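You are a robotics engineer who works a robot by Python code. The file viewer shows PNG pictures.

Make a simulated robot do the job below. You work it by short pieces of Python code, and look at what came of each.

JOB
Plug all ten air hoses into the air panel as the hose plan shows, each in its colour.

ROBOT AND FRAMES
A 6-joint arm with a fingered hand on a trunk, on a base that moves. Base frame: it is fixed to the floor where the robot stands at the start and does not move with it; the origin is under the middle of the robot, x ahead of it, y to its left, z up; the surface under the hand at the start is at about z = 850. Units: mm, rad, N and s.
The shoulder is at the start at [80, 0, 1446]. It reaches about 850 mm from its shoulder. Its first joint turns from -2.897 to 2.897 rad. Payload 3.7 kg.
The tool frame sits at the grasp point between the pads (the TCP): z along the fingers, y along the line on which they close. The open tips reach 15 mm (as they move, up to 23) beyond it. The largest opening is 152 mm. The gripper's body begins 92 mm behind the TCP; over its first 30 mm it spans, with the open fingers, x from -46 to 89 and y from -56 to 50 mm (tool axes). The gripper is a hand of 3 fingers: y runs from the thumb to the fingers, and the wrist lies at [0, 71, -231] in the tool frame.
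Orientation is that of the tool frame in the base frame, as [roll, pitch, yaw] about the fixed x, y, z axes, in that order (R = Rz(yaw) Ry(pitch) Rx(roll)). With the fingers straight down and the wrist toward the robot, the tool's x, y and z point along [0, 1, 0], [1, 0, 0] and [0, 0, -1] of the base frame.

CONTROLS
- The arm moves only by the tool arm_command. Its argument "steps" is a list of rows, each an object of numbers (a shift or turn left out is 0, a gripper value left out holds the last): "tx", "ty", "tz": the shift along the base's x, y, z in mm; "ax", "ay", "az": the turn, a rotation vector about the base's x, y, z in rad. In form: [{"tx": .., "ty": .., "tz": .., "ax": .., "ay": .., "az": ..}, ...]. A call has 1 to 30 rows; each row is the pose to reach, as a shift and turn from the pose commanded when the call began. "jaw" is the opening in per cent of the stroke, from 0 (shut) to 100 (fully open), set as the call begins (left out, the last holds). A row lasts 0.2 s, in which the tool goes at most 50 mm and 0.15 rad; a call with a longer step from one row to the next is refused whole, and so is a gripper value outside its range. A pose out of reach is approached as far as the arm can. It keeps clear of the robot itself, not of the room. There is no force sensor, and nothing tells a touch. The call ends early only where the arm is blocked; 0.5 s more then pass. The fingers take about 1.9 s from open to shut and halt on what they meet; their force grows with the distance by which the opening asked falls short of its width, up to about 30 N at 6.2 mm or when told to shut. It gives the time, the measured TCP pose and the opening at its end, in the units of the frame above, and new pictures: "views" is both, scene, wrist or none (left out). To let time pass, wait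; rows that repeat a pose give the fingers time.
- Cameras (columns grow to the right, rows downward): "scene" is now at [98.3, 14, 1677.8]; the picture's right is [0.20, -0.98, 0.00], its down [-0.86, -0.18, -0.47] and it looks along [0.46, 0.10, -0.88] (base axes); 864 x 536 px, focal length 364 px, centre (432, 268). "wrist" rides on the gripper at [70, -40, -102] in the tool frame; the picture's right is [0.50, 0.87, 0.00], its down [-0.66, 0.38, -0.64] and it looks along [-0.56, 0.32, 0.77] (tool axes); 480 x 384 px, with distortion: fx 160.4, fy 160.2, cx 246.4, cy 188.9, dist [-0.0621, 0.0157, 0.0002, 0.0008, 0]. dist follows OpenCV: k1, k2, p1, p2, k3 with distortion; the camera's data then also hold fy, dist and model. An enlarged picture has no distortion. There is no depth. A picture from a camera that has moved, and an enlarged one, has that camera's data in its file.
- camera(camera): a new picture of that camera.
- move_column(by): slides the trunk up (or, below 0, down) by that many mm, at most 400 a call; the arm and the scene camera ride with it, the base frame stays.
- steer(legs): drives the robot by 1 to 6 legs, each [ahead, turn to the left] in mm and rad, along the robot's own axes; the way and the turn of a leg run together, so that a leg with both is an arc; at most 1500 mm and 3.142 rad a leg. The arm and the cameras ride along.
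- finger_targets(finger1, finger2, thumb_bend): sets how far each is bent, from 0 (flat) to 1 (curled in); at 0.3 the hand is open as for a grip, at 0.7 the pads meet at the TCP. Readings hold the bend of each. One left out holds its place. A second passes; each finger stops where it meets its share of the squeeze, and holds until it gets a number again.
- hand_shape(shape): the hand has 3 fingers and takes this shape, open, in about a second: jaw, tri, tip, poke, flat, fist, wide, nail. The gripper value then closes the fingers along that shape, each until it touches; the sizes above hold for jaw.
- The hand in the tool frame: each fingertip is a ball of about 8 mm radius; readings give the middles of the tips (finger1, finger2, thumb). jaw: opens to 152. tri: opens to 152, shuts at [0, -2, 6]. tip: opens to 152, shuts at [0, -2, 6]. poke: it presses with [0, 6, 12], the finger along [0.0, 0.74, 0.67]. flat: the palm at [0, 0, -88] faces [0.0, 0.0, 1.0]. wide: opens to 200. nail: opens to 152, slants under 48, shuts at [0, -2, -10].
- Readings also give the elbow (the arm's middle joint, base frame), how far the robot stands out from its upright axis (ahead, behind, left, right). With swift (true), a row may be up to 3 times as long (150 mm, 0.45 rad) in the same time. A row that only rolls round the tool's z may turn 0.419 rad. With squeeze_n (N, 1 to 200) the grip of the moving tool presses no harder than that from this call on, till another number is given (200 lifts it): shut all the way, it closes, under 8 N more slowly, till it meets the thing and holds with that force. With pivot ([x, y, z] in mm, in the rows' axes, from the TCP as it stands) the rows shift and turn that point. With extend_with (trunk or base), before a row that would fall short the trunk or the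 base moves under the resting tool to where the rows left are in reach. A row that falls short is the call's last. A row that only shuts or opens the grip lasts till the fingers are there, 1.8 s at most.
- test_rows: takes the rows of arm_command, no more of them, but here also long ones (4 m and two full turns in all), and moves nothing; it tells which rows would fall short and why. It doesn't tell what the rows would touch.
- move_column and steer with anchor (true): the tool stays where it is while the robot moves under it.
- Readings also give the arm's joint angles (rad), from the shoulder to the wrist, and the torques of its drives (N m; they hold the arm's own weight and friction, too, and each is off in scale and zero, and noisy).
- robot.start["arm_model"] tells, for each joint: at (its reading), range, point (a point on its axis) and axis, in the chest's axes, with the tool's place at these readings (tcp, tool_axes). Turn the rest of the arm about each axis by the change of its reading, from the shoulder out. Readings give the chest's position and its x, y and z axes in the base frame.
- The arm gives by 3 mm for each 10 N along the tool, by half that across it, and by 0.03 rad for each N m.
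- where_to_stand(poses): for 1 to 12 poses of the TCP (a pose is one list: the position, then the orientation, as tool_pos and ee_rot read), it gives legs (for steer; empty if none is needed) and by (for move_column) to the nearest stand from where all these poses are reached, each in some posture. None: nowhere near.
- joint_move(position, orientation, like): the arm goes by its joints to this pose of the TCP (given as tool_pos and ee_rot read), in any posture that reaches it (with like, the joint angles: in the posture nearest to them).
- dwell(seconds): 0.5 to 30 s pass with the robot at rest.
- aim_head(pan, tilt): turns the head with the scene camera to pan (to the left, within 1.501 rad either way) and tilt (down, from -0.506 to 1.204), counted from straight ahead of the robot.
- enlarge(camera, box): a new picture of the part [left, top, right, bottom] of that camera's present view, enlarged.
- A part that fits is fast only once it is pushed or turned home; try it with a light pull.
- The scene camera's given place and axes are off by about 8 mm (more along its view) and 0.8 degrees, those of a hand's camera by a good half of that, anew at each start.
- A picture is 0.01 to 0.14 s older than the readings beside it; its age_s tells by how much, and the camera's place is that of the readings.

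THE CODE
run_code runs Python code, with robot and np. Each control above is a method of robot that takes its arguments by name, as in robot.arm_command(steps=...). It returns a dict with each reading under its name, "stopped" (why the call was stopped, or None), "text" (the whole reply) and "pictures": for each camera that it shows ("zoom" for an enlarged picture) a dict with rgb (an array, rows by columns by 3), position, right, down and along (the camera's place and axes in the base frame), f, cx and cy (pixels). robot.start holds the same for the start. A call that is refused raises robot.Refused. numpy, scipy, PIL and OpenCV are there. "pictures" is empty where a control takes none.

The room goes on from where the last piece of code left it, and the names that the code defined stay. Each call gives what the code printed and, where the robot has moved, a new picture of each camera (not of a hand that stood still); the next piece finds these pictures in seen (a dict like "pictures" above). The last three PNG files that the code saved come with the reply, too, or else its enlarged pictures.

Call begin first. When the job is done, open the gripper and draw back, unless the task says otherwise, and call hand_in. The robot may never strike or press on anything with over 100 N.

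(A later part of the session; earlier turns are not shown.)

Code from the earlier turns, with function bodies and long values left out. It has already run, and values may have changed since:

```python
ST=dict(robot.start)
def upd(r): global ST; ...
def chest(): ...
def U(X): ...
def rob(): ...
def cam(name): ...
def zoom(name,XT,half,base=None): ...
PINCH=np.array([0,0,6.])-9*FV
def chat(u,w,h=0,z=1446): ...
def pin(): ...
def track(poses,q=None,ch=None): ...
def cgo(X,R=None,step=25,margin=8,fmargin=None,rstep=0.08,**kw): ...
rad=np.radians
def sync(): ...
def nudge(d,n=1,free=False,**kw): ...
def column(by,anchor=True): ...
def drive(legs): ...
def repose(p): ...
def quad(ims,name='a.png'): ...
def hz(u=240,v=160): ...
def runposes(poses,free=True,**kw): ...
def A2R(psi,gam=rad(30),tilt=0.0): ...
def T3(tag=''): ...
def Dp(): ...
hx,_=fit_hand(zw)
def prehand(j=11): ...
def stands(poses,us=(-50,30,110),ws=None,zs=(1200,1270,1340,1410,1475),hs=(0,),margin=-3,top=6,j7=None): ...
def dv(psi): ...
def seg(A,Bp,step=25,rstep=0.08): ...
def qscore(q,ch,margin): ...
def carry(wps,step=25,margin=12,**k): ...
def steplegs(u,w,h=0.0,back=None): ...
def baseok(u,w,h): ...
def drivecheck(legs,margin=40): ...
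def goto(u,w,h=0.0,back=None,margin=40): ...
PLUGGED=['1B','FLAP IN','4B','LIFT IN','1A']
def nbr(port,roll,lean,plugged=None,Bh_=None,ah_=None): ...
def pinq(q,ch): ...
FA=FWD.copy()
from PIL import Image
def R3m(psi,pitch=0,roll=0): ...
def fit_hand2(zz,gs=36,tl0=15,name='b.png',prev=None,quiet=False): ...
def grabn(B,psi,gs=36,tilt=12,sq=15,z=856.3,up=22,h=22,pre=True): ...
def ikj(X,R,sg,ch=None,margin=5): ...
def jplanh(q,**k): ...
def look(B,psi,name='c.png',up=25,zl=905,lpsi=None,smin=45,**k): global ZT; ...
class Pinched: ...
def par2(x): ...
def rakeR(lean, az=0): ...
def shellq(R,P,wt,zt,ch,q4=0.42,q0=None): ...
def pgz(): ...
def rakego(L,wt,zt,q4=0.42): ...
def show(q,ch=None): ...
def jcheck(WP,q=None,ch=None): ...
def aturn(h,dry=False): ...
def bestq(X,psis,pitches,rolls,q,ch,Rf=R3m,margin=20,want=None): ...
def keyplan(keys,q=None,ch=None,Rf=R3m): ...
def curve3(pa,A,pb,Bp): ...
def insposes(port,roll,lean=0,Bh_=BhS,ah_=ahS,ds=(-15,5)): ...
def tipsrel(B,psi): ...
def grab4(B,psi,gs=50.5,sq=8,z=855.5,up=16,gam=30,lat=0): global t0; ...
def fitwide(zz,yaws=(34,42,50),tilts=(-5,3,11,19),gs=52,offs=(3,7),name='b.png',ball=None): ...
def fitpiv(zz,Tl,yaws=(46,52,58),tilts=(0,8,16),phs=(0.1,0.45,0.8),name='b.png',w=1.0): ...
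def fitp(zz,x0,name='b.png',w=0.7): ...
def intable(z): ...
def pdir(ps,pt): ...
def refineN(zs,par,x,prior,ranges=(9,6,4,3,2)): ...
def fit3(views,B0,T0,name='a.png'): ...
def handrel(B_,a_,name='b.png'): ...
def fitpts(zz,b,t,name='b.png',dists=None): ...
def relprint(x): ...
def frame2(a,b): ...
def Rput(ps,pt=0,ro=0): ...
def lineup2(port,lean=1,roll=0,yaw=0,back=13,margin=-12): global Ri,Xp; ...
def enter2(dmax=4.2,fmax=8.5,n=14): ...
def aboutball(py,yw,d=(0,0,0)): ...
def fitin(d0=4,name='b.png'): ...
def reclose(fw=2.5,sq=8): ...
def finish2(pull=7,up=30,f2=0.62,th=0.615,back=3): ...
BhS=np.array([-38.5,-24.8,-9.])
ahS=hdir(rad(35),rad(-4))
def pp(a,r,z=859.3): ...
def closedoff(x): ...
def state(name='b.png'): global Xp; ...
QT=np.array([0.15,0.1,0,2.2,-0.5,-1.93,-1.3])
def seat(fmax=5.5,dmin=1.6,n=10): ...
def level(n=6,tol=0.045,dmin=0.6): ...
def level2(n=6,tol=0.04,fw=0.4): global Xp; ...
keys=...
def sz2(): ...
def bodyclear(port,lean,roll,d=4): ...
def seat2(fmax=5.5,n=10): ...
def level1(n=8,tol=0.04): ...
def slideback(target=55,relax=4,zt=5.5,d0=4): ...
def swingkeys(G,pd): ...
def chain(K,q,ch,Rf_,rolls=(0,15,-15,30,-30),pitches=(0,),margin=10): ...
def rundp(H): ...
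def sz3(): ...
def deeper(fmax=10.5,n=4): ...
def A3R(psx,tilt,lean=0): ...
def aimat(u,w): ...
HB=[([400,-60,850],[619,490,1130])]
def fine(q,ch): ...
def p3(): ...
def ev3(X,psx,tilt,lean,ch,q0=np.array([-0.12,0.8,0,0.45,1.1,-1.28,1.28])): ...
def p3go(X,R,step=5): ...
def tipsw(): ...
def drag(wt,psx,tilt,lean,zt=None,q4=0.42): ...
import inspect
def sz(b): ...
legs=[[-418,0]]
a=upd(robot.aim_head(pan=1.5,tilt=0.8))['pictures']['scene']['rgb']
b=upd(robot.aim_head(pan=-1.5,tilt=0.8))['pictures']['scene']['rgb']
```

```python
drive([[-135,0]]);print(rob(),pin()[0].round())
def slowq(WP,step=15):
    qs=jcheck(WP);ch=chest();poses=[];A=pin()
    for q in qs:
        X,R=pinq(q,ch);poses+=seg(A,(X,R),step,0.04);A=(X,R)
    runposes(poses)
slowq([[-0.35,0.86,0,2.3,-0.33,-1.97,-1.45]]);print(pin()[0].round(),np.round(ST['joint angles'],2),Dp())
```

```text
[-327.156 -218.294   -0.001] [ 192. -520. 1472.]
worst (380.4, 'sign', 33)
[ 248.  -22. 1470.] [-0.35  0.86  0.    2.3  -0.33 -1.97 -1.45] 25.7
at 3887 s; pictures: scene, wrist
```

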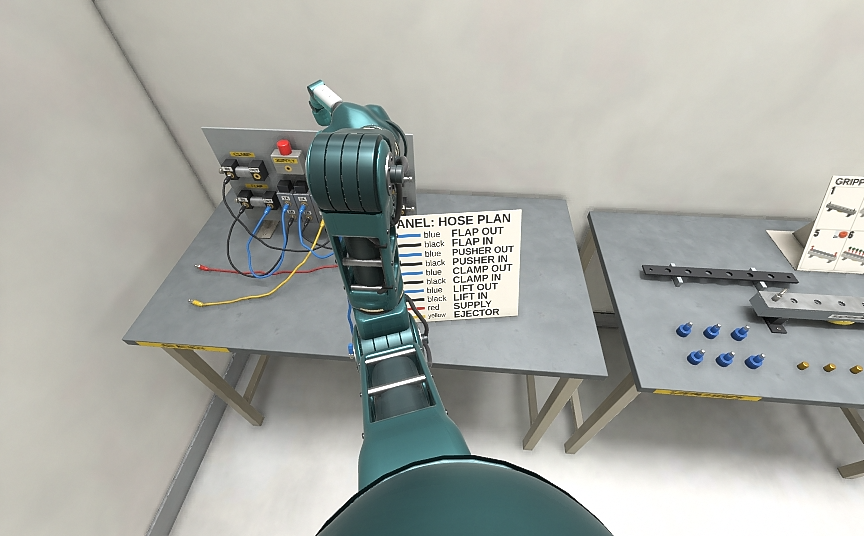

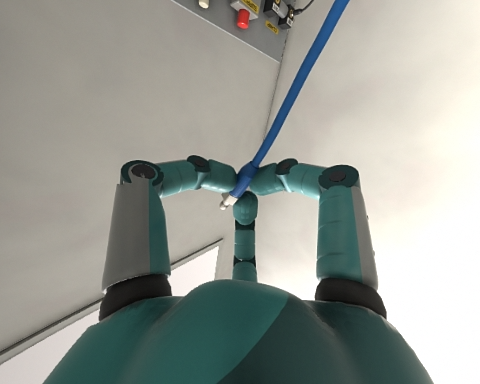

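```python
aturn(np.pi/2-0.2);print(np.round(ST['joint angles'],2),Dp())
```

```text
Traceback (most recent call last):
  File "code667", line 1, in <module>
    aturn(np.pi/2-0.2);print(np.round(ST['joint angles'],2),Dp())
    ~~~~~^^^^^^^^^^^^^
  File "code418", line 4, in aturn
    baseok(uu,ww,hh);ch=chat(uu,ww,hh,z);q=track([(p,R)],q,ch)[0];m=min(m,qscore(q,ch,20));assert m>0.02,('arm',hh,q.round(2),clear(q,ch),selfok(q))
                                                                                                  ^^^^^^
AssertionError: ('arm', np.float64(0.16074074432881139), array([-0.15,  0.86,  0.  ,  2.32, -0.29, -1.99, -1.46]), (385.8, 'sign', 30), np.True_)
at 3887 s; pictures: none, as the robot has not moved
```

```python
ch=chest()
for qq in ([-0.45,0.84,0,2.25,-0.33,-1.8,-1.45],[-0.5,0.8,0,2.2,-0.33,-1.75,-1.45],[-0.5,0.7,0,2.2,-0.33,-1.8,-1.45]):
    qq=np.array(qq);X,R=pinq(qq,ch);p=X-R@PINCH;q=qq.copy();u,w,h0=rob();m=9
    for hh in np.linspace(0,1.37,12):
        c2=chat(u,w,hh,ST['chest position'][2]);q=track([(p,R)],q,c2)[0];m=min(m,qscore(q,c2,20))
    print(X.round(),R[:,0].round(2),q.round(2),round(m,2))
```

```text
[ 244.   32. 1482.] [-0.28  0.07 -0.96] [ 1.19  0.87  0.    2.11 -0.06 -1.69 -1.46] 0.18
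[ 242.   62. 1455.] [-0.31  0.02 -0.95] [ 1.14  0.83  0.    2.08 -0.07 -1.65 -1.48] 0.23
[ 235.   59. 1389.] [-0.44 -0.03 -0.9 ] [ 1.13  0.74  0.    2.08 -0.08 -1.7  -1.51] 0.18
at 3887 s; pictures: none, as the robot has not moved
```

```python
slowq([[-0.45,0.84,0,2.25,-0.33,-1.8,-1.45]]);aturn(1.5);print(np.round(ST['joint angles'],2),Dp())
```

```text
worst (387.0, 'sign', 30)
end q [ 1.33  0.87  0.    2.07 -0.05 -1.65 -1.46] 0.18128119166871026
rob [-332.27 -219.95    1.54] hand [ 237.   52. 1483.] None
[ 1.33  0.88  0.    2.05 -0.05 -1.64 -1.45] 26.5
at 3906 s; pictures: scene, wrist
```

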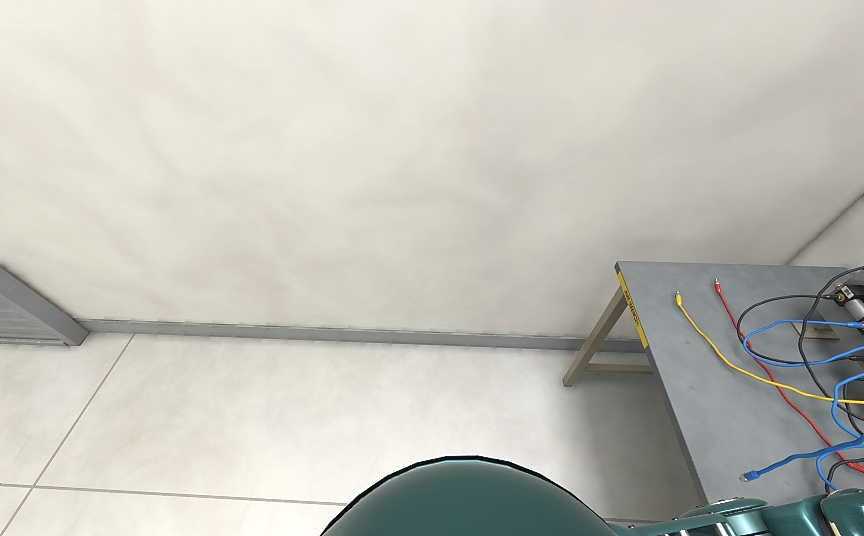

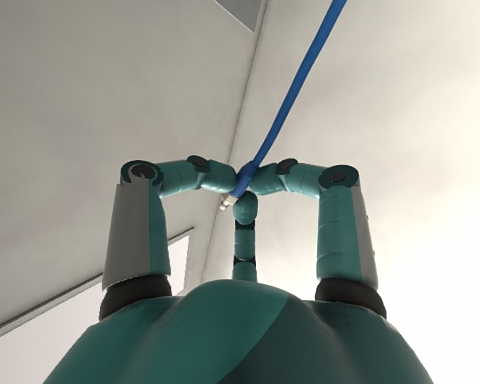

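```python
legs=[[535,0]];drivecheck(legs,40);drive(legs);print(rob().round(2),pin()[0].round(),Dp())
aturn(0);print(np.round(ST['joint angles'],2))
```

```text
[-315.55  300.49    1.55] [ 248.  580. 1483.] 26.4
end q [-0.51  0.85  0.    2.23 -0.35 -1.79 -1.44] 0.18842086986925022
rob [-317.33  299.71   -0.02] hand [ 251.  573. 1483.] None
[-0.52  0.84  0.    2.24 -0.35 -1.79 -1.45]
at 3923 s; pictures: scene, wrist
```

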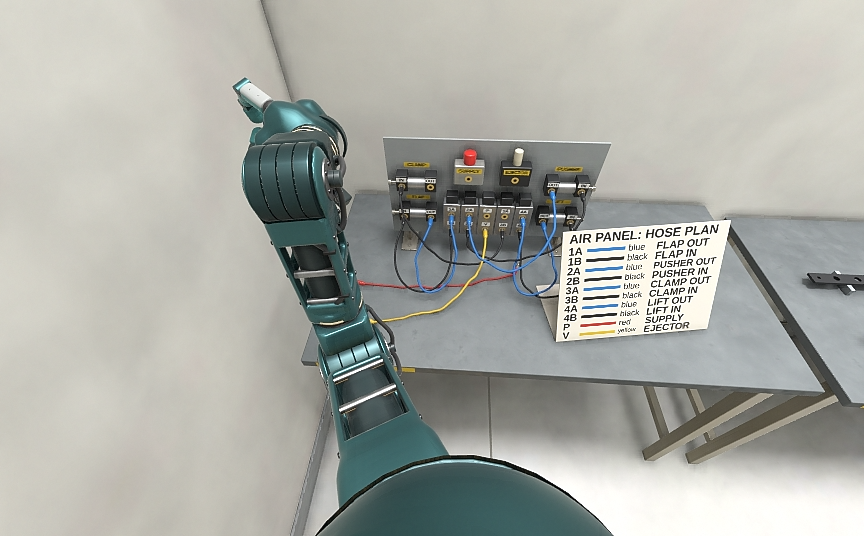

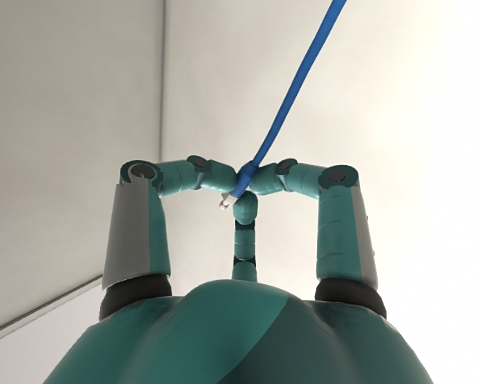

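```python
r=upd(robot.steer(legs=[[60.0,0.02]],anchor=False));sync();print(rob().round(2),pin()[0].round())
for k in keys: print(k)
R=pin()[1];d=-R[:,0];print(d.round(2),R[:,2].round(2))
```

```text
[-258.01  297.27    0.  ] [ 311.  584. 1481.]
([290, 735, 1300], (-40, -25, -10), (65, 55), (45, 30, 15))
([290, 580, 1215], (-70, -60, -50), (45, 35), (15, 30, 0, -15))
([295, 420, 1115], (-80, -70), (30, 22), (15, 30, 0, -15))
([305, 270, 1010], (-82, -76), (18, 10), (15, 0))
([318, 175, 935], (-78,), (6,), (15, 0))
([322, 146, 905], (-74, -70), (2,), (5, 0))
([322, 150, 882], (-72, -68), (0,), (0,))
[ 0.29 -0.05  0.96] [ 0.64  0.76 -0.15]
at 3925 s; pictures: scene, wrist
```

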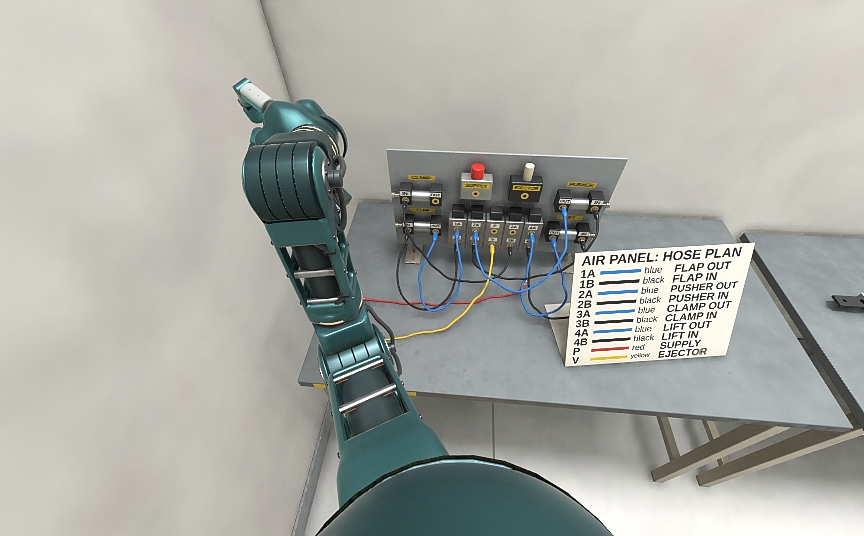

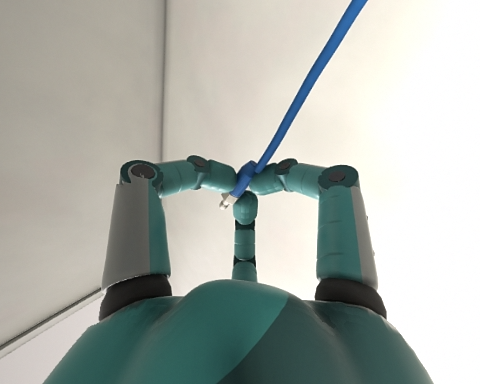

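```python
c2=chat(-200,297,0,1410);q=np.array(ST['joint angles'])
RO=(0,15,-15,30,-30,45,-45,60,-60,75,-75,90,-90)
keys=[([320,550,1385],(-60,-40,-80,-20),(70,60,50),RO),
([315,470,1345],(-75,-60,-90,-45),(60,50,40),RO),
([312,350,1280],(-85,-70,-55),(50,40,30),RO),
([312,240,1180],(-88,-75,-60),(38,30,20),RO),
([318,170,1050],(-85,-75),(22,14),RO),
([324,142,940],(-76,-70),(8,4),RO),
([326,140,905],(-72,-68),(2,),(0,5)),
([326,142,882],(-70,-66),(0,),(0,))]
WP=keyplan(keys,q,c2,R3m)
```

```text
[320, 550, 1385] (-60, 70, 90) [-0.77  0.61  0.    2.39 -0.89 -1.71 -1.19] 0.17
[315, 470, 1345] (-75, 60, 90) [-0.72  0.49  0.    2.47 -1.04 -1.81 -0.99] 0.09
none [312, 350, 1280]
at 3925 s; pictures: none, as the robot has not moved
```

```python
for bu,zt in ((-258,1410),(-258,1370),(-230,1370),(-290,1380)):
    print('---',bu,zt);WP=keyplan(keys,q,chat(bu,297,0,zt),R3m)
```

```text
--- -258 1410
[320, 550, 1385] (-60, 70, 90) [-0.65  0.66  0.    2.21 -0.77 -1.6  -1.11] 0.35
[315, 470, 1345] (-75, 60, 90) [-0.6   0.55  0.    2.29 -0.91 -1.72 -0.91] 0.27
[312, 350, 1280] (-85, 50, 90) [-0.34  0.33  0.    2.4  -0.74 -1.7  -0.69] 0.17
[312, 240, 1180] (-88, 38, 75) [-0.07  0.23  0.    2.28 -0.56 -1.77 -0.52] 0.24
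[318, 170, 1050] (-85, 22, 60) [ 0.2   0.23  0.    1.97 -0.24 -1.73 -0.46] 0.27
[324, 142, 940] (-76, 8, 45) [ 0.36  0.38  0.    1.48 -0.07 -1.7  -0.62] 0.3
none [326, 140, 905]
--- -258 1370
[320, 550, 1385] (-60, 70, 90) [-0.65  0.78  0.    2.21 -0.77 -1.68 -1.19] 0.32
[315, 470, 1345] (-75, 60, 90) [-0.6   0.67  0.    2.3  -0.93 -1.8  -1.01] 0.21
[312, 350, 1280] (-85, 50, 90) [-0.34  0.45  0.    2.43 -0.76 -1.82 -0.81] 0.13
[312, 240, 1180] (-88, 38, 75) [-0.07  0.34  0.    2.34 -0.59 -1.91 -0.61] 0.1
[318, 170, 1050] (-85, 22, 60) [ 0.2   0.29  0.    2.05 -0.25 -1.87 -0.49] 0.13
[324, 142, 940] (-76, 8, 45) [ 0.36  0.4   0.    1.59 -0.07 -1.84 -0.63] 0.16
none [326, 140, 905]
--- -230 1370
[320, 550, 1385] (-60, 70, 90) [-0.7   0.76  0.    2.3  -0.83 -1.74 -1.23] 0.27
[315, 470, 1345] (-75, 60, 90) [-0.66  0.65  0.    2.39 -1.   -1.84 -1.07] 0.16
none [312, 350, 1280]
--- -290 1380
[320, 550, 1385] (-60, 70, 90) [-0.59  0.78  0.    2.1  -0.72 -1.6  -1.12] 0.41
[315, 470, 1345] (-75, 60, 90) [-0.55  0.67  0.    2.19 -0.86 -1.72 -0.93] 0.28
[312, 350, 1280] (-85, 50, 90) [-0.31  0.47  0.    2.31 -0.72 -1.73 -0.74] 0.26
[312, 240, 1180] (-88, 38, 75) [-0.06  0.37  0.    2.21 -0.57 -1.82 -0.55] 0.19
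[318, 170, 1050] (-85, 22, 60) [ 0.19  0.35  0.    1.9  -0.26 -1.79 -0.46] 0.21
[324, 142, 940] (-76, 8, 45) [ 0.33  0.49  0.    1.41 -0.07 -1.75 -0.6 ] 0.26
none [326, 140, 905]
at 3925 s; pictures: none, as the robot has not moved
```

```python
keys[6]=([326,140,905],(-72,-68),(2,),(0,5,10,15,22));keys[7]=([326,142,882],(-70,-66),(0,),(0,5,10))
for bu,zt in ((-258,1440),(-258,1470),(-240,1450)):
    print('---',bu,zt);WP=keyplan(keys,q,chat(bu,297,0,zt),R3m)
```

```text
--- -258 1440
[320, 550, 1385] (-60, 70, 90) [-0.65  0.57  0.    2.21 -0.77 -1.53 -1.04] 0.36
[315, 470, 1345] (-75, 60, 90) [-0.6   0.46  0.    2.27 -0.9  -1.66 -0.82] 0.29
[312, 350, 1280] (-85, 50, 90) [-0.34  0.24  0.    2.36 -0.73 -1.61 -0.61] 0.21
[312, 240, 1180] (-88, 38, 75) [-0.07  0.17  0.    2.23 -0.55 -1.67 -0.45] 0.33
[318, 170, 1050] (-85, 22, 60) [ 0.2   0.19  0.    1.9  -0.24 -1.63 -0.43] 0.38
[324, 142, 940] (-76, 8, 45) [ 0.36  0.37  0.    1.38 -0.07 -1.6  -0.61] 0.41
[326, 140, 905] (-72, 2, 22) [ 0.29  0.74  0.    0.69 -0.21 -1.66 -0.6 ] 0.34
none [326, 142, 882]
--- -258 1470
[320, 550, 1385] (-60, 70, 90) [-0.65  0.49  0.    2.19 -0.77 -1.46 -0.98] 0.38
[315, 470, 1345] (-75, 60, 90) [-0.6   0.38  0.    2.25 -0.9  -1.59 -0.74] 0.32
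[312, 350, 1280] (-85, 50, 75) [-0.45  0.34  0.    2.22 -0.96 -1.84 -0.56] 0.17
[312, 240, 1180] (-88, 38, 75) [-0.07  0.11  0.    2.17 -0.55 -1.57 -0.39] 0.4
[318, 170, 1050] (-85, 22, 60) [ 0.2   0.16  0.    1.81 -0.24 -1.52 -0.4 ] 0.49
[324, 142, 940] (-76, 8, 45) [ 0.36  0.37  0.    1.26 -0.07 -1.48 -0.61] 0.53
none [326, 140, 905]
--- -240 1450
[320, 550, 1385] (-60, 70, 90) [-0.68  0.52  0.    2.26 -0.8  -1.54 -1.04] 0.31
[315, 470, 1345] (-75, 60, 90) [-0.64  0.41  0.    2.32 -0.93 -1.66 -0.81] 0.24
[312, 350, 1280] (-85, 50, 90) [-0.36  0.18  0.    2.4  -0.75 -1.6  -0.59] 0.17
[312, 240, 1180] (-88, 38, 75) [-0.07  0.1   0.    2.27 -0.56 -1.65 -0.44] 0.29
[318, 170, 1050] (-85, 22, 60) [ 0.22  0.13  0.    1.94 -0.24 -1.61 -0.43] 0.4
[324, 142, 940] (-76, 8, 45) [ 0.37  0.31  0.    1.43 -0.06 -1.59 -0.63] 0.42
[326, 140, 905] (-72, 2, 22) [ 0.31  0.65  0.    0.81 -0.21 -1.7  -0.62] 0.31
none [326, 142, 882]
at 3925 s; pictures: none, as the robot has not moved
```

```python
column(1415-ST['chest position'][2],anchor=False);print(pin()[0].round())
WP=keyplan(keys[:6],None,None,R3m)
slowq(WP[:1]);upd(robot.dwell(seconds=1.5));print(pin()[0].round(),Dp())
z=repose(zoom('scene',np.array([320,550,870.]),130)) if False else None
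```

```text
[ 307.  585. 1430.]
[320, 550, 1385] (-60, 70, 90) [-0.64  0.63  0.    2.24 -0.76 -1.6  -1.11] 0.32
[315, 470, 1345] (-75, 60, 90) [-0.59  0.52  0.    2.32 -0.9  -1.71 -0.9 ] 0.25
[312, 350, 1280] (-85, 50, 90) [-0.32  0.3   0.    2.41 -0.73 -1.68 -0.69] 0.16
[312, 240, 1180] (-88, 38, 75) [-0.04  0.21  0.    2.29 -0.55 -1.75 -0.51] 0.26
[318, 170, 1050] (-85, 22, 60) [ 0.23  0.21  0.    1.96 -0.24 -1.71 -0.47] 0.3
[324, 142, 940] (-76, 8, 45) [ 0.38  0.37  0.    1.47 -0.06 -1.68 -0.63] 0.33
worst (210.3, 'wallL', 15)
[ 320.  550. 1385.] 26.4
at 3938 s; pictures: scene, wrist
```

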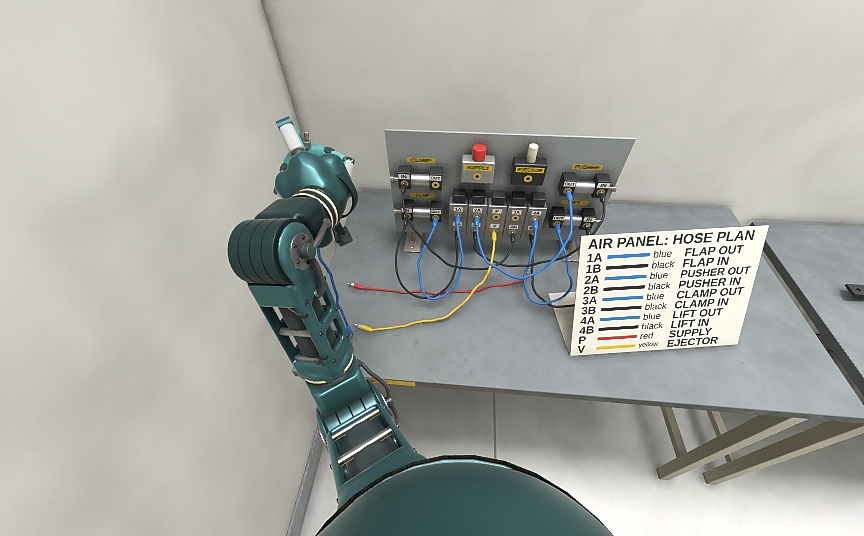

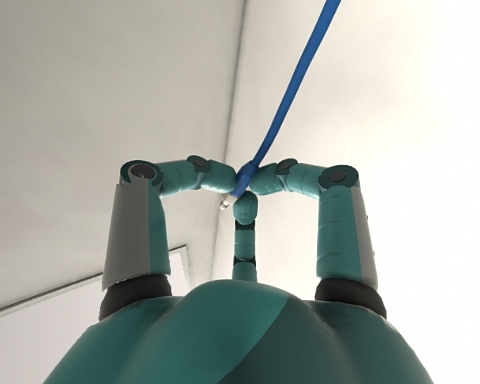

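```python
ims=[]
for w_ in WP[1:4]:
    slowq([w_],step=20);ims.append(sz([290,260,530,409]));print(pin()[0].round(),Dp())
quad(ims)
```

```text
worst (238.9, 'wallL', 12)
[ 315.  470. 1345.] 26.4
worst (290.1, 'table', 4)
[ 312.  350. 1279.] 26.4
worst (224.4, 'sign', 33)
[ 312.  240. 1180.] 26.4
at 3948 s; pictures: scene, wrist, a.png
```

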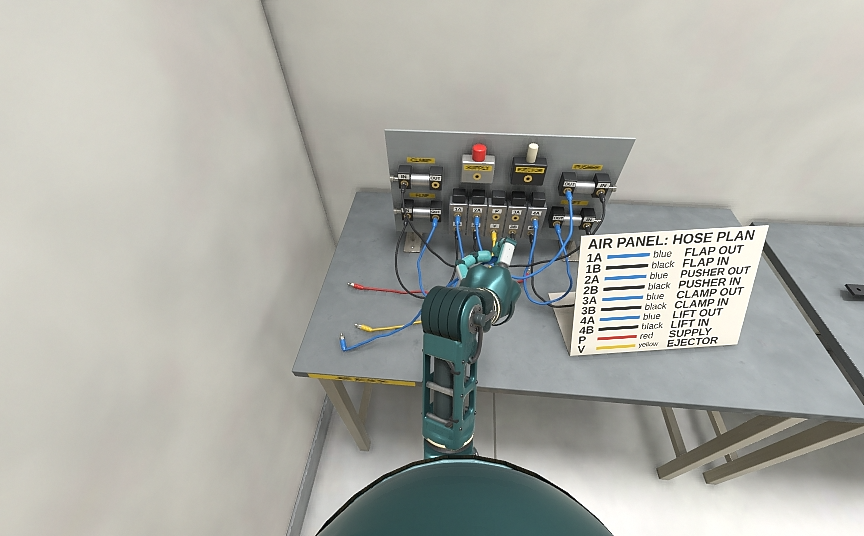

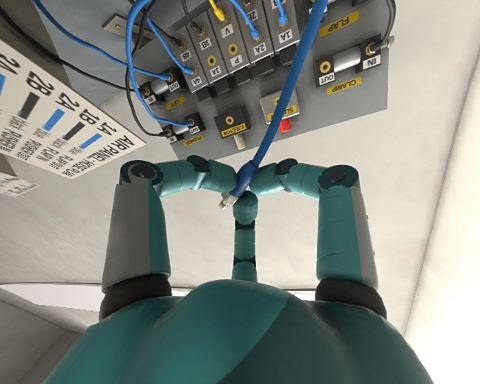

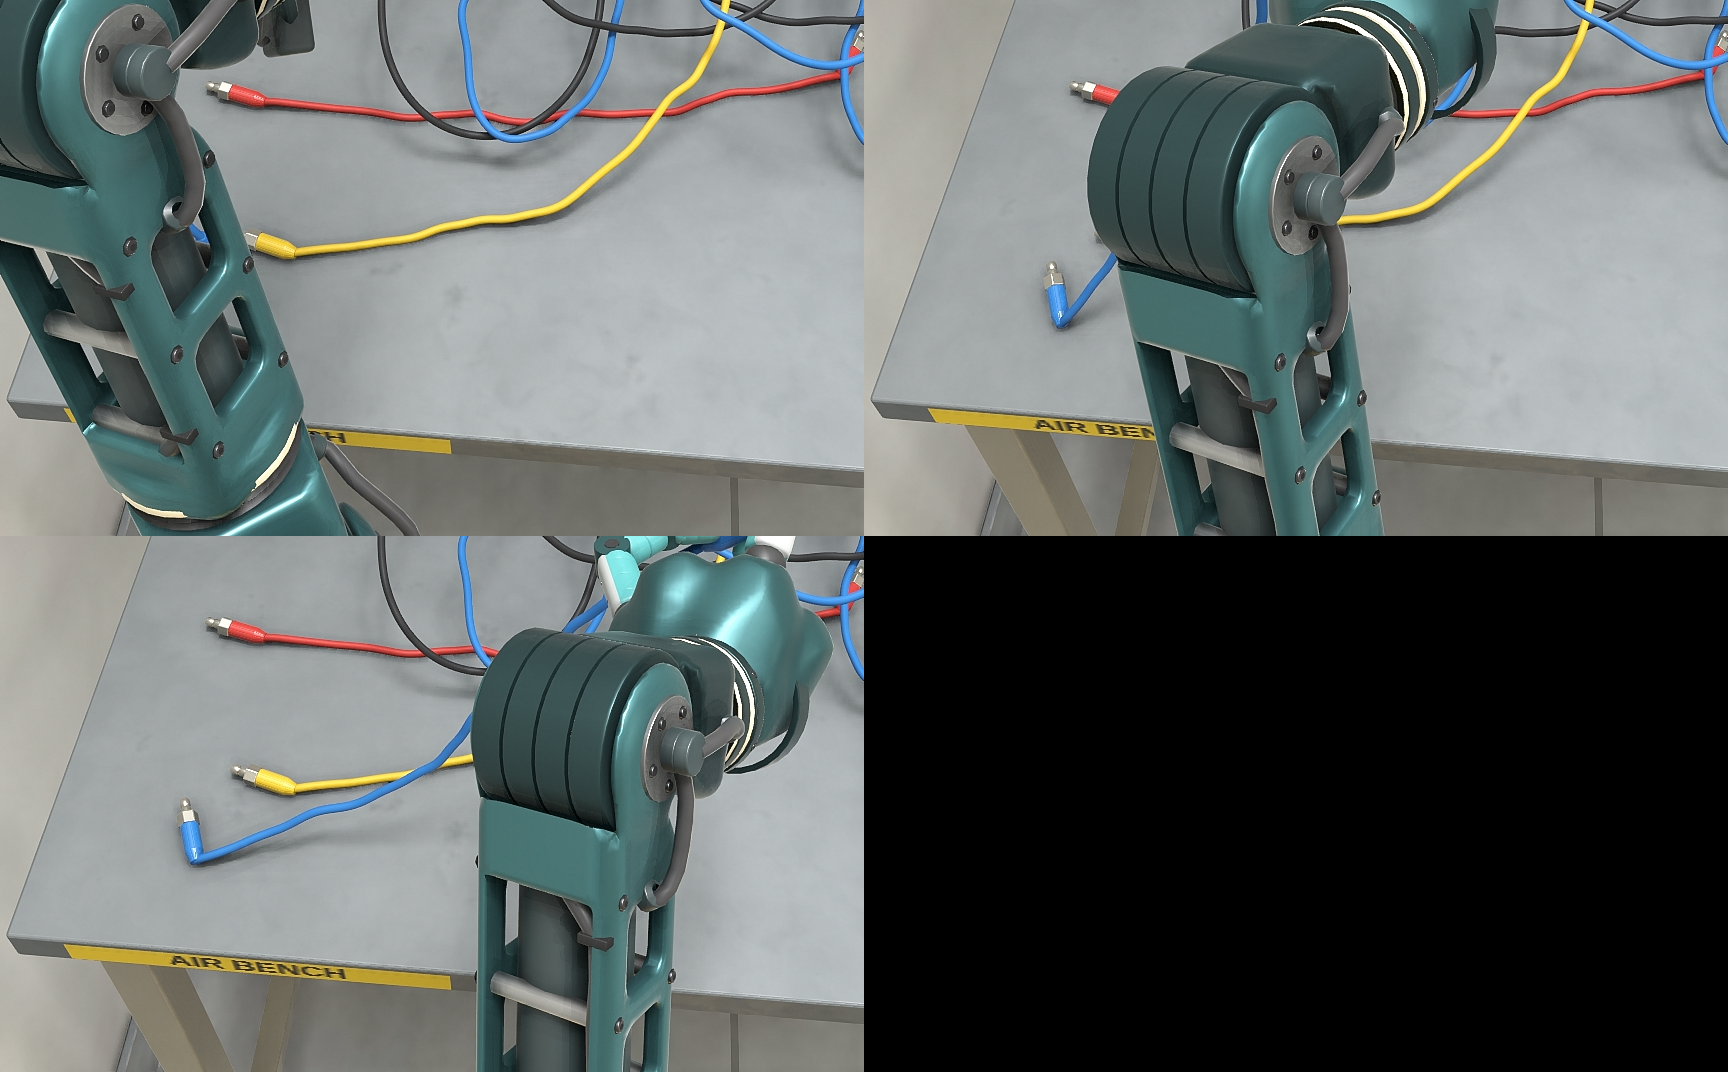

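```python
slowq(WP[4:6],step=15);print(pin()[0].round(),Dp())
r=upd(robot.steer(legs=[[64.0,0.0]],anchor=True));sync();print(rob().round(2),pin()[0].round(),r['stopped'])
WP2=keyplan(keys[6:],None,None,R3m)
```

```text
worst (59.1, 'table', 30)
[324. 142. 940.] 26.4
[-189.26  299.32    0.  ] [328. 143. 938.] None
[326, 140, 905] (-68, 2, 22) [ 0.36  0.45  0.    1.3  -0.25 -1.95 -0.81] 0.05
[326, 142, 882] (-66, 0, 10) [ 0.3   0.61  0.    0.92 -0.36 -1.92 -0.77] 0.08
at 3957 s; pictures: scene, wrist
```

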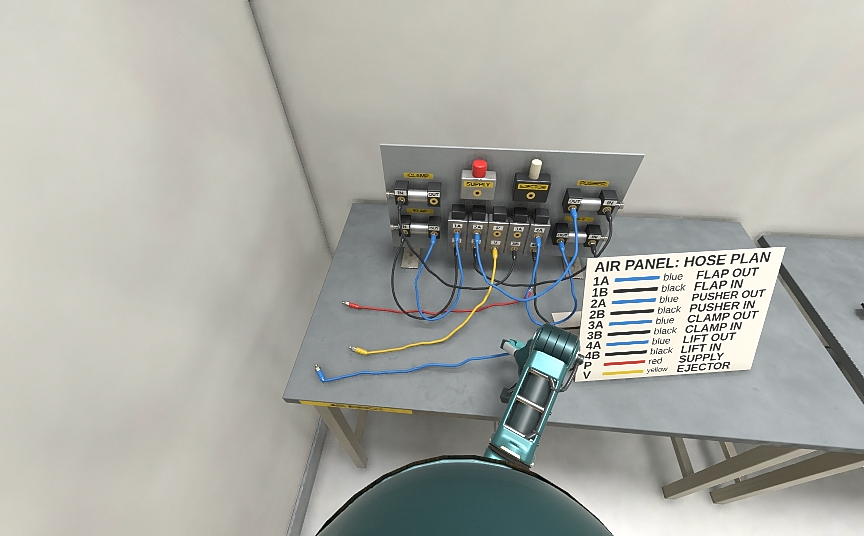

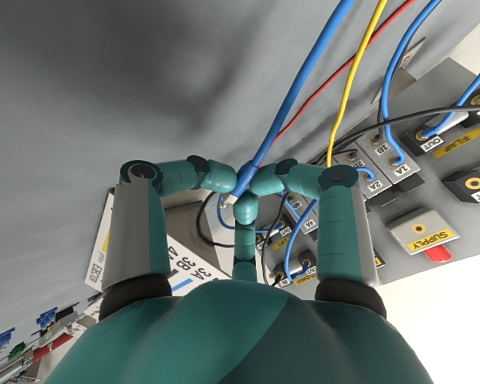

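```python
WP2=keyplan([([328,135,905],(-68,),(2,),(22,15)),([330,130,880],(-66,),(0,),(8,10,5)),([330,128,866],(-66,),(0,),(4,6,8))],None,None,R3m)
```

```text
[328, 135, 905] (-68, 2, 22) [ 0.37  0.46  0.    1.28 -0.25 -1.94 -0.81] 0.06
[330, 130, 880] (-66, 0, 10) [ 0.32  0.65  0.    0.85 -0.36 -1.88 -0.78] 0.13
[330, 128, 866] (-66, 0, 8) [ 0.32  0.71  0.    0.67 -0.37 -1.79 -0.73] 0.21
at 3957 s; pictures: none, as the robot has not moved
```

```python
slowq(WP2[:2],step=10);cgo(np.array([330,128,868.]),R3m(-66,0,5),step=6,margin=-12,fmargin=-25);print(pin()[0].round(1),tipsw().round(1),np.round(ST['joint angles'],2))
nudge([0,0,-7],2);print(tipsw().round(1))
upd(robot.arm_command(steps=[{}]*3,jaw=14));ims=[hz(245,180)['rgb']];nudge([0,0,28],3);ims+=[hz(245,170)['rgb'],cam('wrist')['rgb']];quad(ims);FWD=FA
```

```text
worst (20.7, 'table', 33)
[329.6 128.3 868.3] [[332.3 147.3 870.6]
 [339.9 127.7 870.8]
 [315.3 128.3 869.5]] [ 0.3   0.77  0.    0.53 -0.39 -1.77 -0.7 ]
[[332.3 147.3 863.6]
 [339.9 127.7 863.8]
 [315.3 128.3 862.5]]
at 3967 s; pictures: scene, wrist, a.png
```

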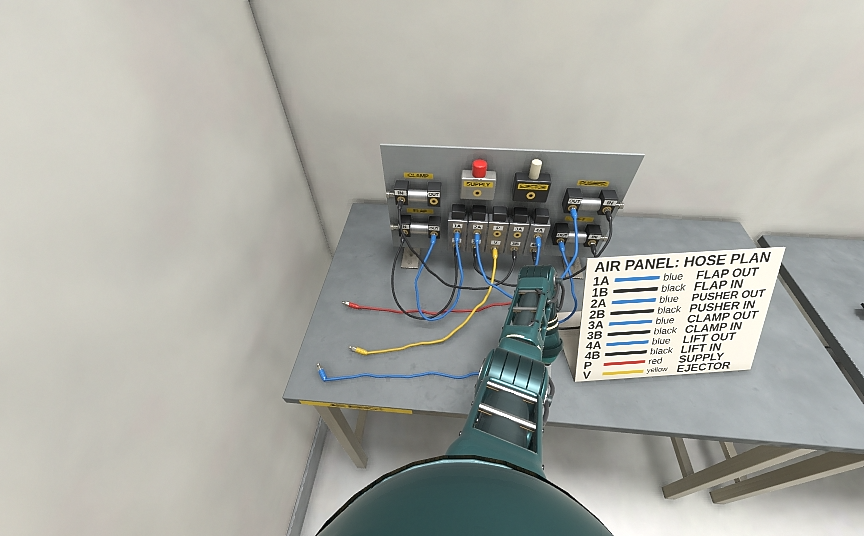

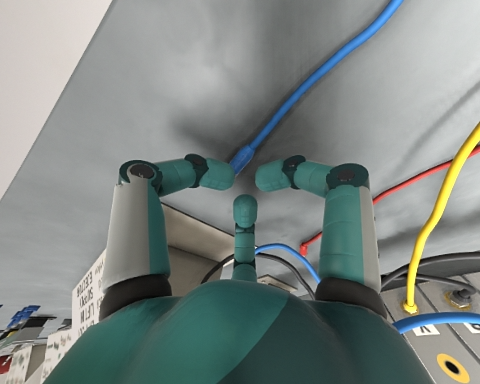

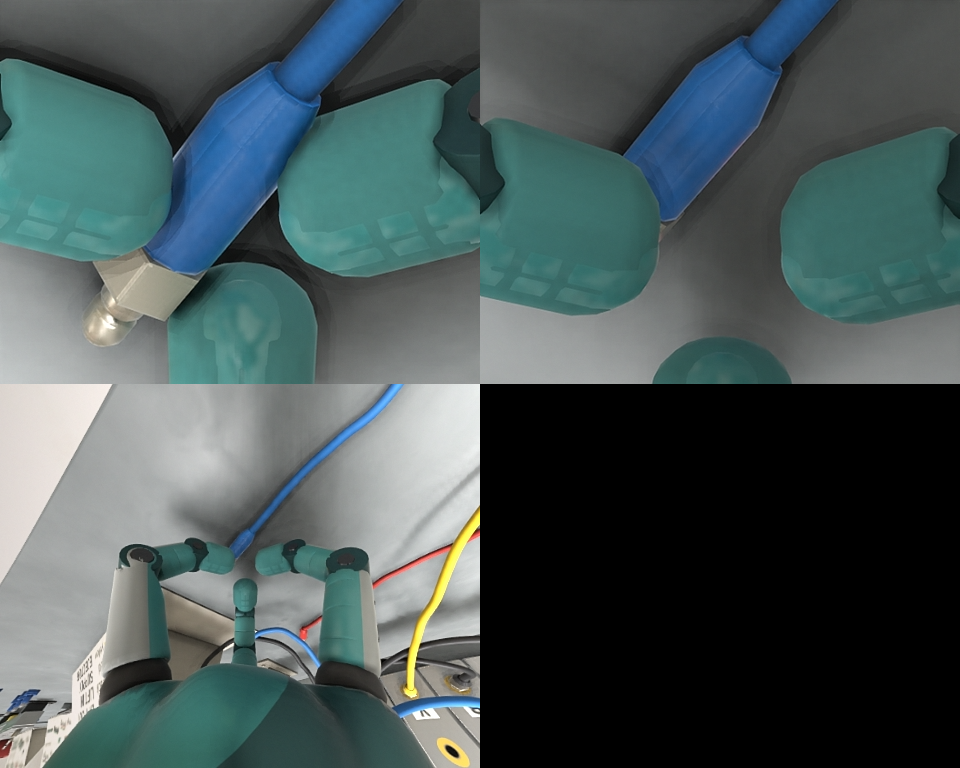

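```python
import linecache
ks=sorted([k for k in linecache.cache if k.startswith('code')],key=lambda s:int(s[4:]))
src={k:''.join(linecache.cache[k][2]) for k in ks}
print(PLUGGED,HB)
for r in (-25,-20,-15,-10,0,10): print(r,nbr('3A',r,6,Bh_=BhS,ah_=ahS),nbr('P',r,6,Bh_=BhS,ah_=ahS,plugged=PLUGGED+['3A']))
```

```text
['1B', 'FLAP IN', '4B', 'LIFT IN', '1A', 'FLAP OUT', '4A', 'LIFT OUT', '2B', 'PUSHER IN', '3B', 'CLAMP IN', 'V', '2A', 'PUSHER OUT'] [([400, -60, 850], [619, 490, 1130])]
-25 (11.3, '4A', 23) (-11.4, '2A', 11)
-20 (8.9, '4A', 23) (-13.7, '2A', 12)
-15 (6.8, '4A', 23) (-12.8, '2A', 12)
-10 (5.0, '4A', 23) (-9.1, '2A', 12)
0 (-0.8, '4A', 22) (-1.9, '2A', 13)
10 (-7.4, '4A', 21) (-7.4, '3A', 21)
at 3967 s; pictures: none, as the robot has not moved
```

```python
B=np.array([338,106,856.6]);psi=rad(-68)
Rg=A2R(psi,rad(30),0);G=B-39.5*dv(psi)
with Pinched():
  for roll in (-15,-20):
    o=stands([(G,Rg),(G+[0,0,60],Rg)]+insposes('3A',roll,lean=6,ds=(-15,12)),us=(-90,-50,-10),ws=(300,347,400),zs=(1410,1440,1470),j7=-1,margin=-12,top=5);print()
```

```text
(0.28, -50, 400, 0, 1470, array([ 0.53,  0.3 ,  0.  ,  1.11, -0.69, -1.53, -1.36]))
(0.21, -90, 400, 0, 1440, array([ 0.48,  0.4 ,  0.  ,  1.06, -0.68, -1.61, -1.36]))
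(0.2, -50, 400, 0, 1440, array([ 0.53,  0.28,  0.  ,  1.26, -0.69, -1.63, -1.45]))
(0.18, -50, 347, 0, 1470, array([ 0.4 ,  0.22,  0.  ,  1.23, -0.67, -1.64, -1.29]))
(0.18, -10, 347, 0, 1470, array([ 0.45,  0.1 ,  0.  ,  1.39, -0.68, -1.64, -1.35]))

(0.28, -50, 400, 0, 1470, array([ 0.53,  0.3 ,  0.  ,  1.11, -0.69, -1.53, -1.36]))
(0.21, -90, 400, 0, 1440, array([ 0.48,  0.4 ,  0.  ,  1.06, -0.68, -1.61, -1.36]))
(0.2, -50, 400, 0, 1440, array([ 0.53,  0.28,  0.  ,  1.26, -0.69, -1.63, -1.45]))
(0.18, -50, 347, 0, 1470, array([ 0.4 ,  0.22,  0.  ,  1.23, -0.67, -1.64, -1.29]))
(0.18, -10, 347, 0, 1470, array([ 0.45,  0.1 ,  0.  ,  1.39, -0.68, -1.64, -1.35]))
at 3967 s; pictures: none, as the robot has not moved
```

```python
HB=[([400,-60,850],[619,490,1130]),([230,100,850],[400,680,880])]
nudge([0,0,50],3);jplanh(QT);column(1470-chest()[0][2],anchor=False);goto(-50,398,0);prehand(14)
Rg=A2R(psi,rad(30),0);G=B-39.5*dv(psi)+[0,0,75]
b=ikj(G,Rg,-1);print(b);jplanh(b[1]);sync()
B,psi=look(B,psi,up=15)
```

```text
Traceback (most recent call last):
  File "code684", line 2, in <module>
    nudge([0,0,50],3);jplanh(QT);column(1470-chest()[0][2],anchor=False);goto(-50,398,0);prehand(14)
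    ~~~~~^^^^^^^^^^^^
  File "code44", line 20, in nudge
    p,R=toolT();return runposes([(p+np.array(d,float)*(i+1)/n,R) for i in range(n)],free=free,**kw)
                       ~~~~~~~~^^^^^^^^^^^^^^^^^^^^^^^^^^^^^^^^^^^^^^^^^^^^^^^^^^^^^^^^^^^^^^^^^^^^
  File "code57", line 2, in runposes
    track(poses)
    ~~~~~^^^^^^^
  File "code30", line 14, in track
    assert e<1.0,('unreachable',p.round(),q2.round(2),e)
           ^^^^^
AssertionError: ('unreachable', array([331., 136., 913.]), array([ 0.3 ,  0.69,  0.  ,  0.92, -0.44, -2.01, -0.83]), np.float64(14.415038152735272))
at 3967 s; pictures: none, as the robot has not moved
```

```python
column(1470-chest()[0][2],anchor=False);jplanh(QT);goto(-50,398,0);prehand(14)
Rg=A2R(psi,rad(30),0);G=B-39.5*dv(psi)+[0,0,75]
b=ikj(G,Rg,-1);print(b);jplanh(b[1]);sync()
B,psi=look(B,psi,up=15)
```

```text
rob [-48.19 400.1    0.02]
32.3 3981.3 27.3 [1.0, 0.71, 0.56] [[-19.2, -11.5, -47.6], [-16.2, 9.3, -9.9], [0.0, -18.6, -10.3]]
(0.24, array([ 0.551,  0.273,  0.   ,  1.443, -0.707, -1.767, -1.564]))
table fit [334.5 107.4 854.8] psi -73.7 pitch 0.8 score 73
at 3989 s; pictures: scene, wrist, c.png
```

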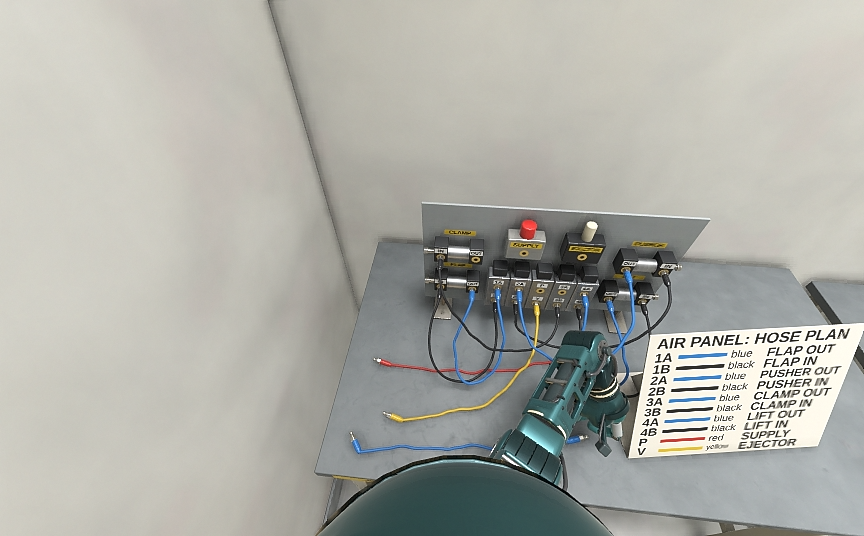

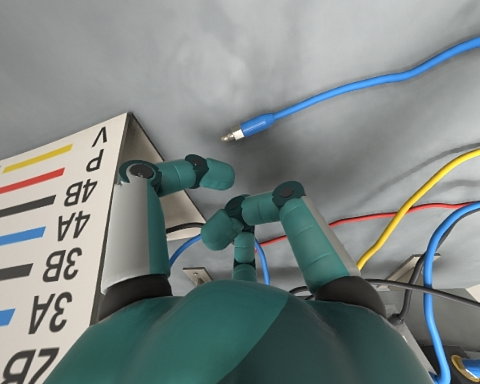

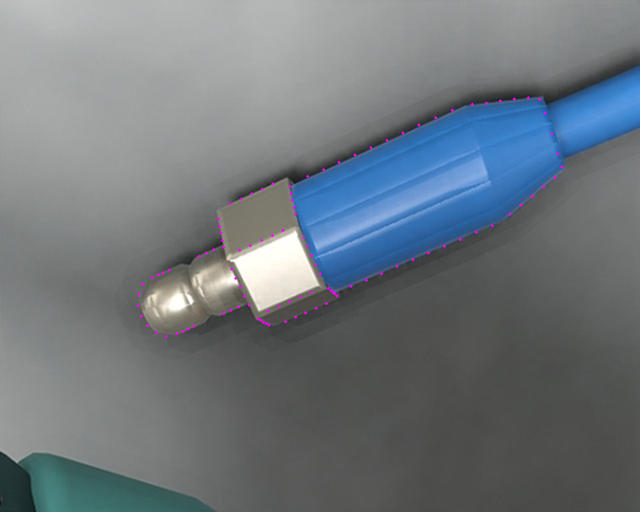

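```python
s=grabn(B,psi,gs=39.5,tilt=0,sq=15,z=856.6,up=22,h=25,pre=False);print(s)
```

```text
dz [-0.9 -1.  -0.1]
25.6 3992.6 5.3 [0.84, 0.72, 0.6] [[-6.8, -4.1, -20.9], [-13.0, 7.4, -10.1], [0.2, -14.5, -9.5]]
24.2 3993.6 2.2 [0.86, 0.73, 0.6] [[-10.5, -5.9, -23.2], [-13.1, 7.4, -11.8], [0.4, -12.7, -11.0]]
23.9 3997.2 25.9 [1.0, 0.72, 0.94] [[-19.0, -11.2, -47.7], [-12.7, 8.0, -11.1], [-0.3, -12.4, -10.8]]
hand fit [-39.1 -23.4  -8. ] yaw 33.7 tilt -3.2 gs 38.7 off [-0.5  0.2  5.1] score 48
48.30503787739078
at 3997 s; pictures: scene, wrist, a.png, b.png
```

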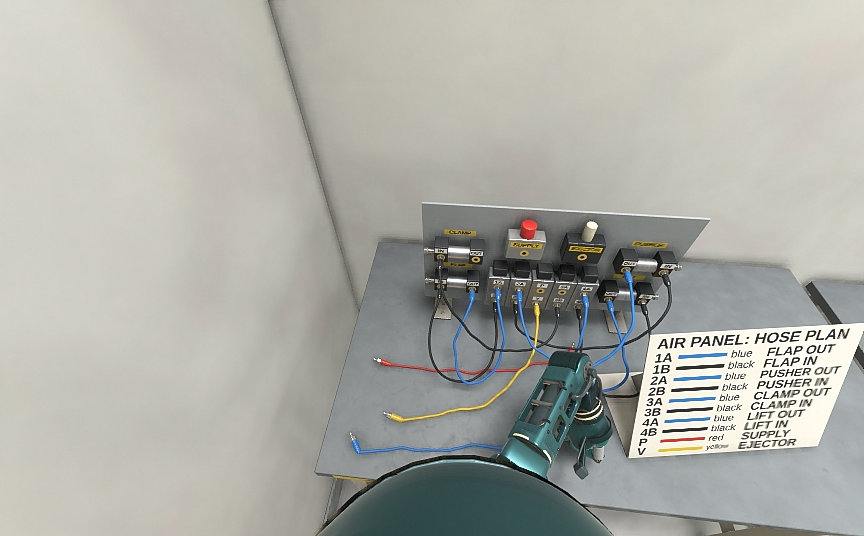

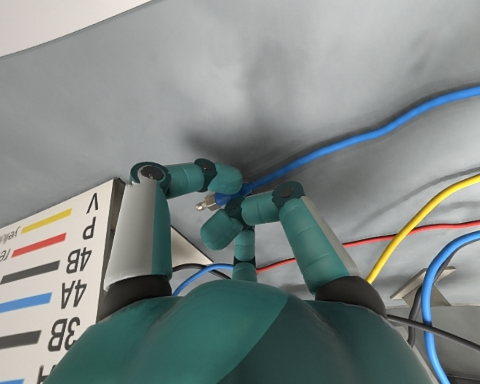

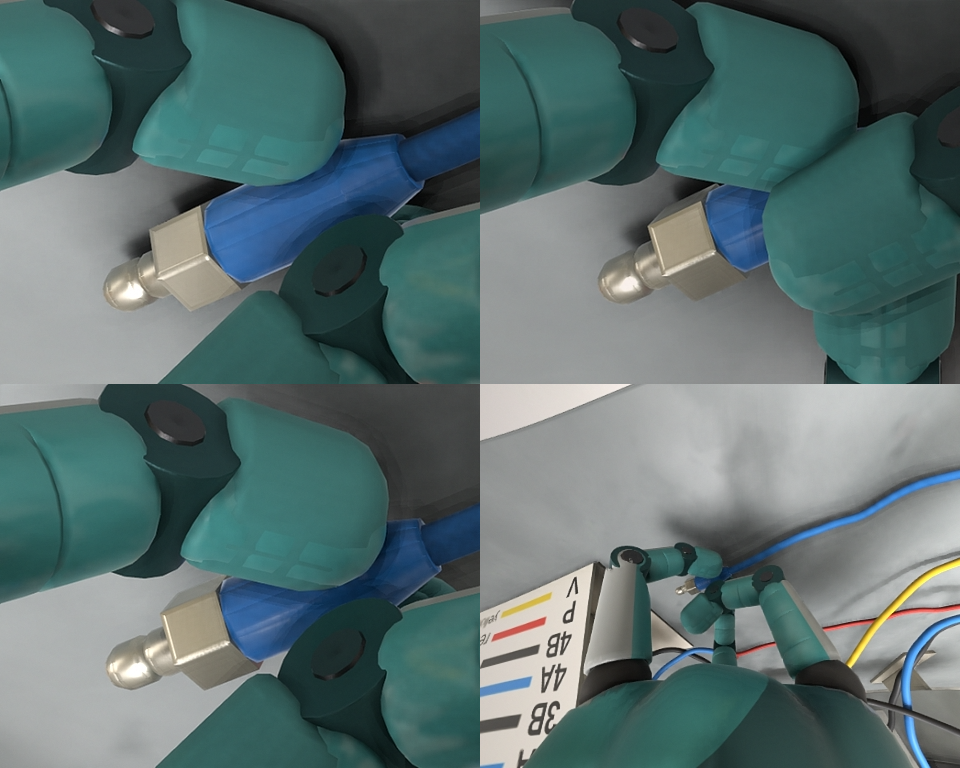

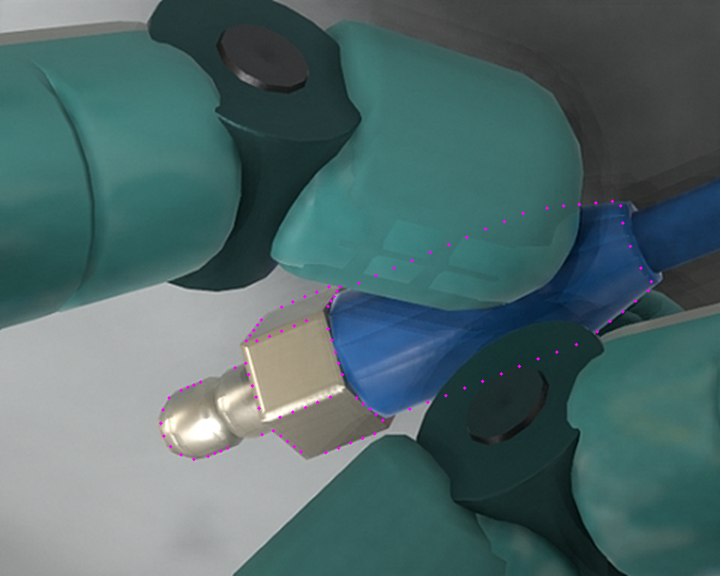

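```python
carry([([325,150,905],-66,0,0),([345,155,965],-48,3,0),([410,165,1045],-22,8,-5),([505,165,1060],-3,10,-12)],margin=8)
s=fit_hand2(hz(218,192),39,0,prev=hx);T3(Dp());print(pin()[0].round(),np.round(ST['joint angles'],2))
Image.fromarray(hz(250,185)['rgb']).save('a.png')
for ln in (3,6,9): print(ln,[(ro,bodyclear('3A',ln,ro),nbr('3A',ro,ln)) for ro in (-15,)])
```

```text
[([325.0, 150.0, 905.0], -66, 0, 0, 0.33), ([345.0, 155.0, 965.0], -48, 3, 0, 0.34), ([410.0, 165.0, 1045.0], -22, 8, -5, 0.4), ([505.0, 165.0, 1060.0], -3, 10, -12, 0.59)] [ 0.33  0.43  0.    1.58 -0.64 -1.28 -2.37]
hand fit [-37.2 -24.3 -10.7] yaw 35.4 tilt -4.8 gs 37.6 off [-0.1 -0.4  3.4] score 50
23.9 4001.2 25.9 [1.0, 0.72, 0.94] [[-19.0, -11.2, -47.7], [-12.7, 8.0, -11.1], [-0.3, -12.4, -10.8]]
[ 505.  165. 1060.] [ 0.33  0.42  0.    1.59 -0.64 -1.28 -2.37]
3 [(-15, ((-2.5, 'parts2', 37), (-2.5, 'parts2', 37), 0.77), (11.0, '4A', 23))]
6 [(-15, ((3.2, 'parts', 37), (2.0, 'parts', 30), 0.77), (10.2, '4A', 22))]
9 [(-15, ((8.9, 'parts2', 37), (3.1, 'parts', 30), 0.78), (9.2, '4A', 22))]
at 4001 s; pictures: scene, wrist, b.png, a.png
```

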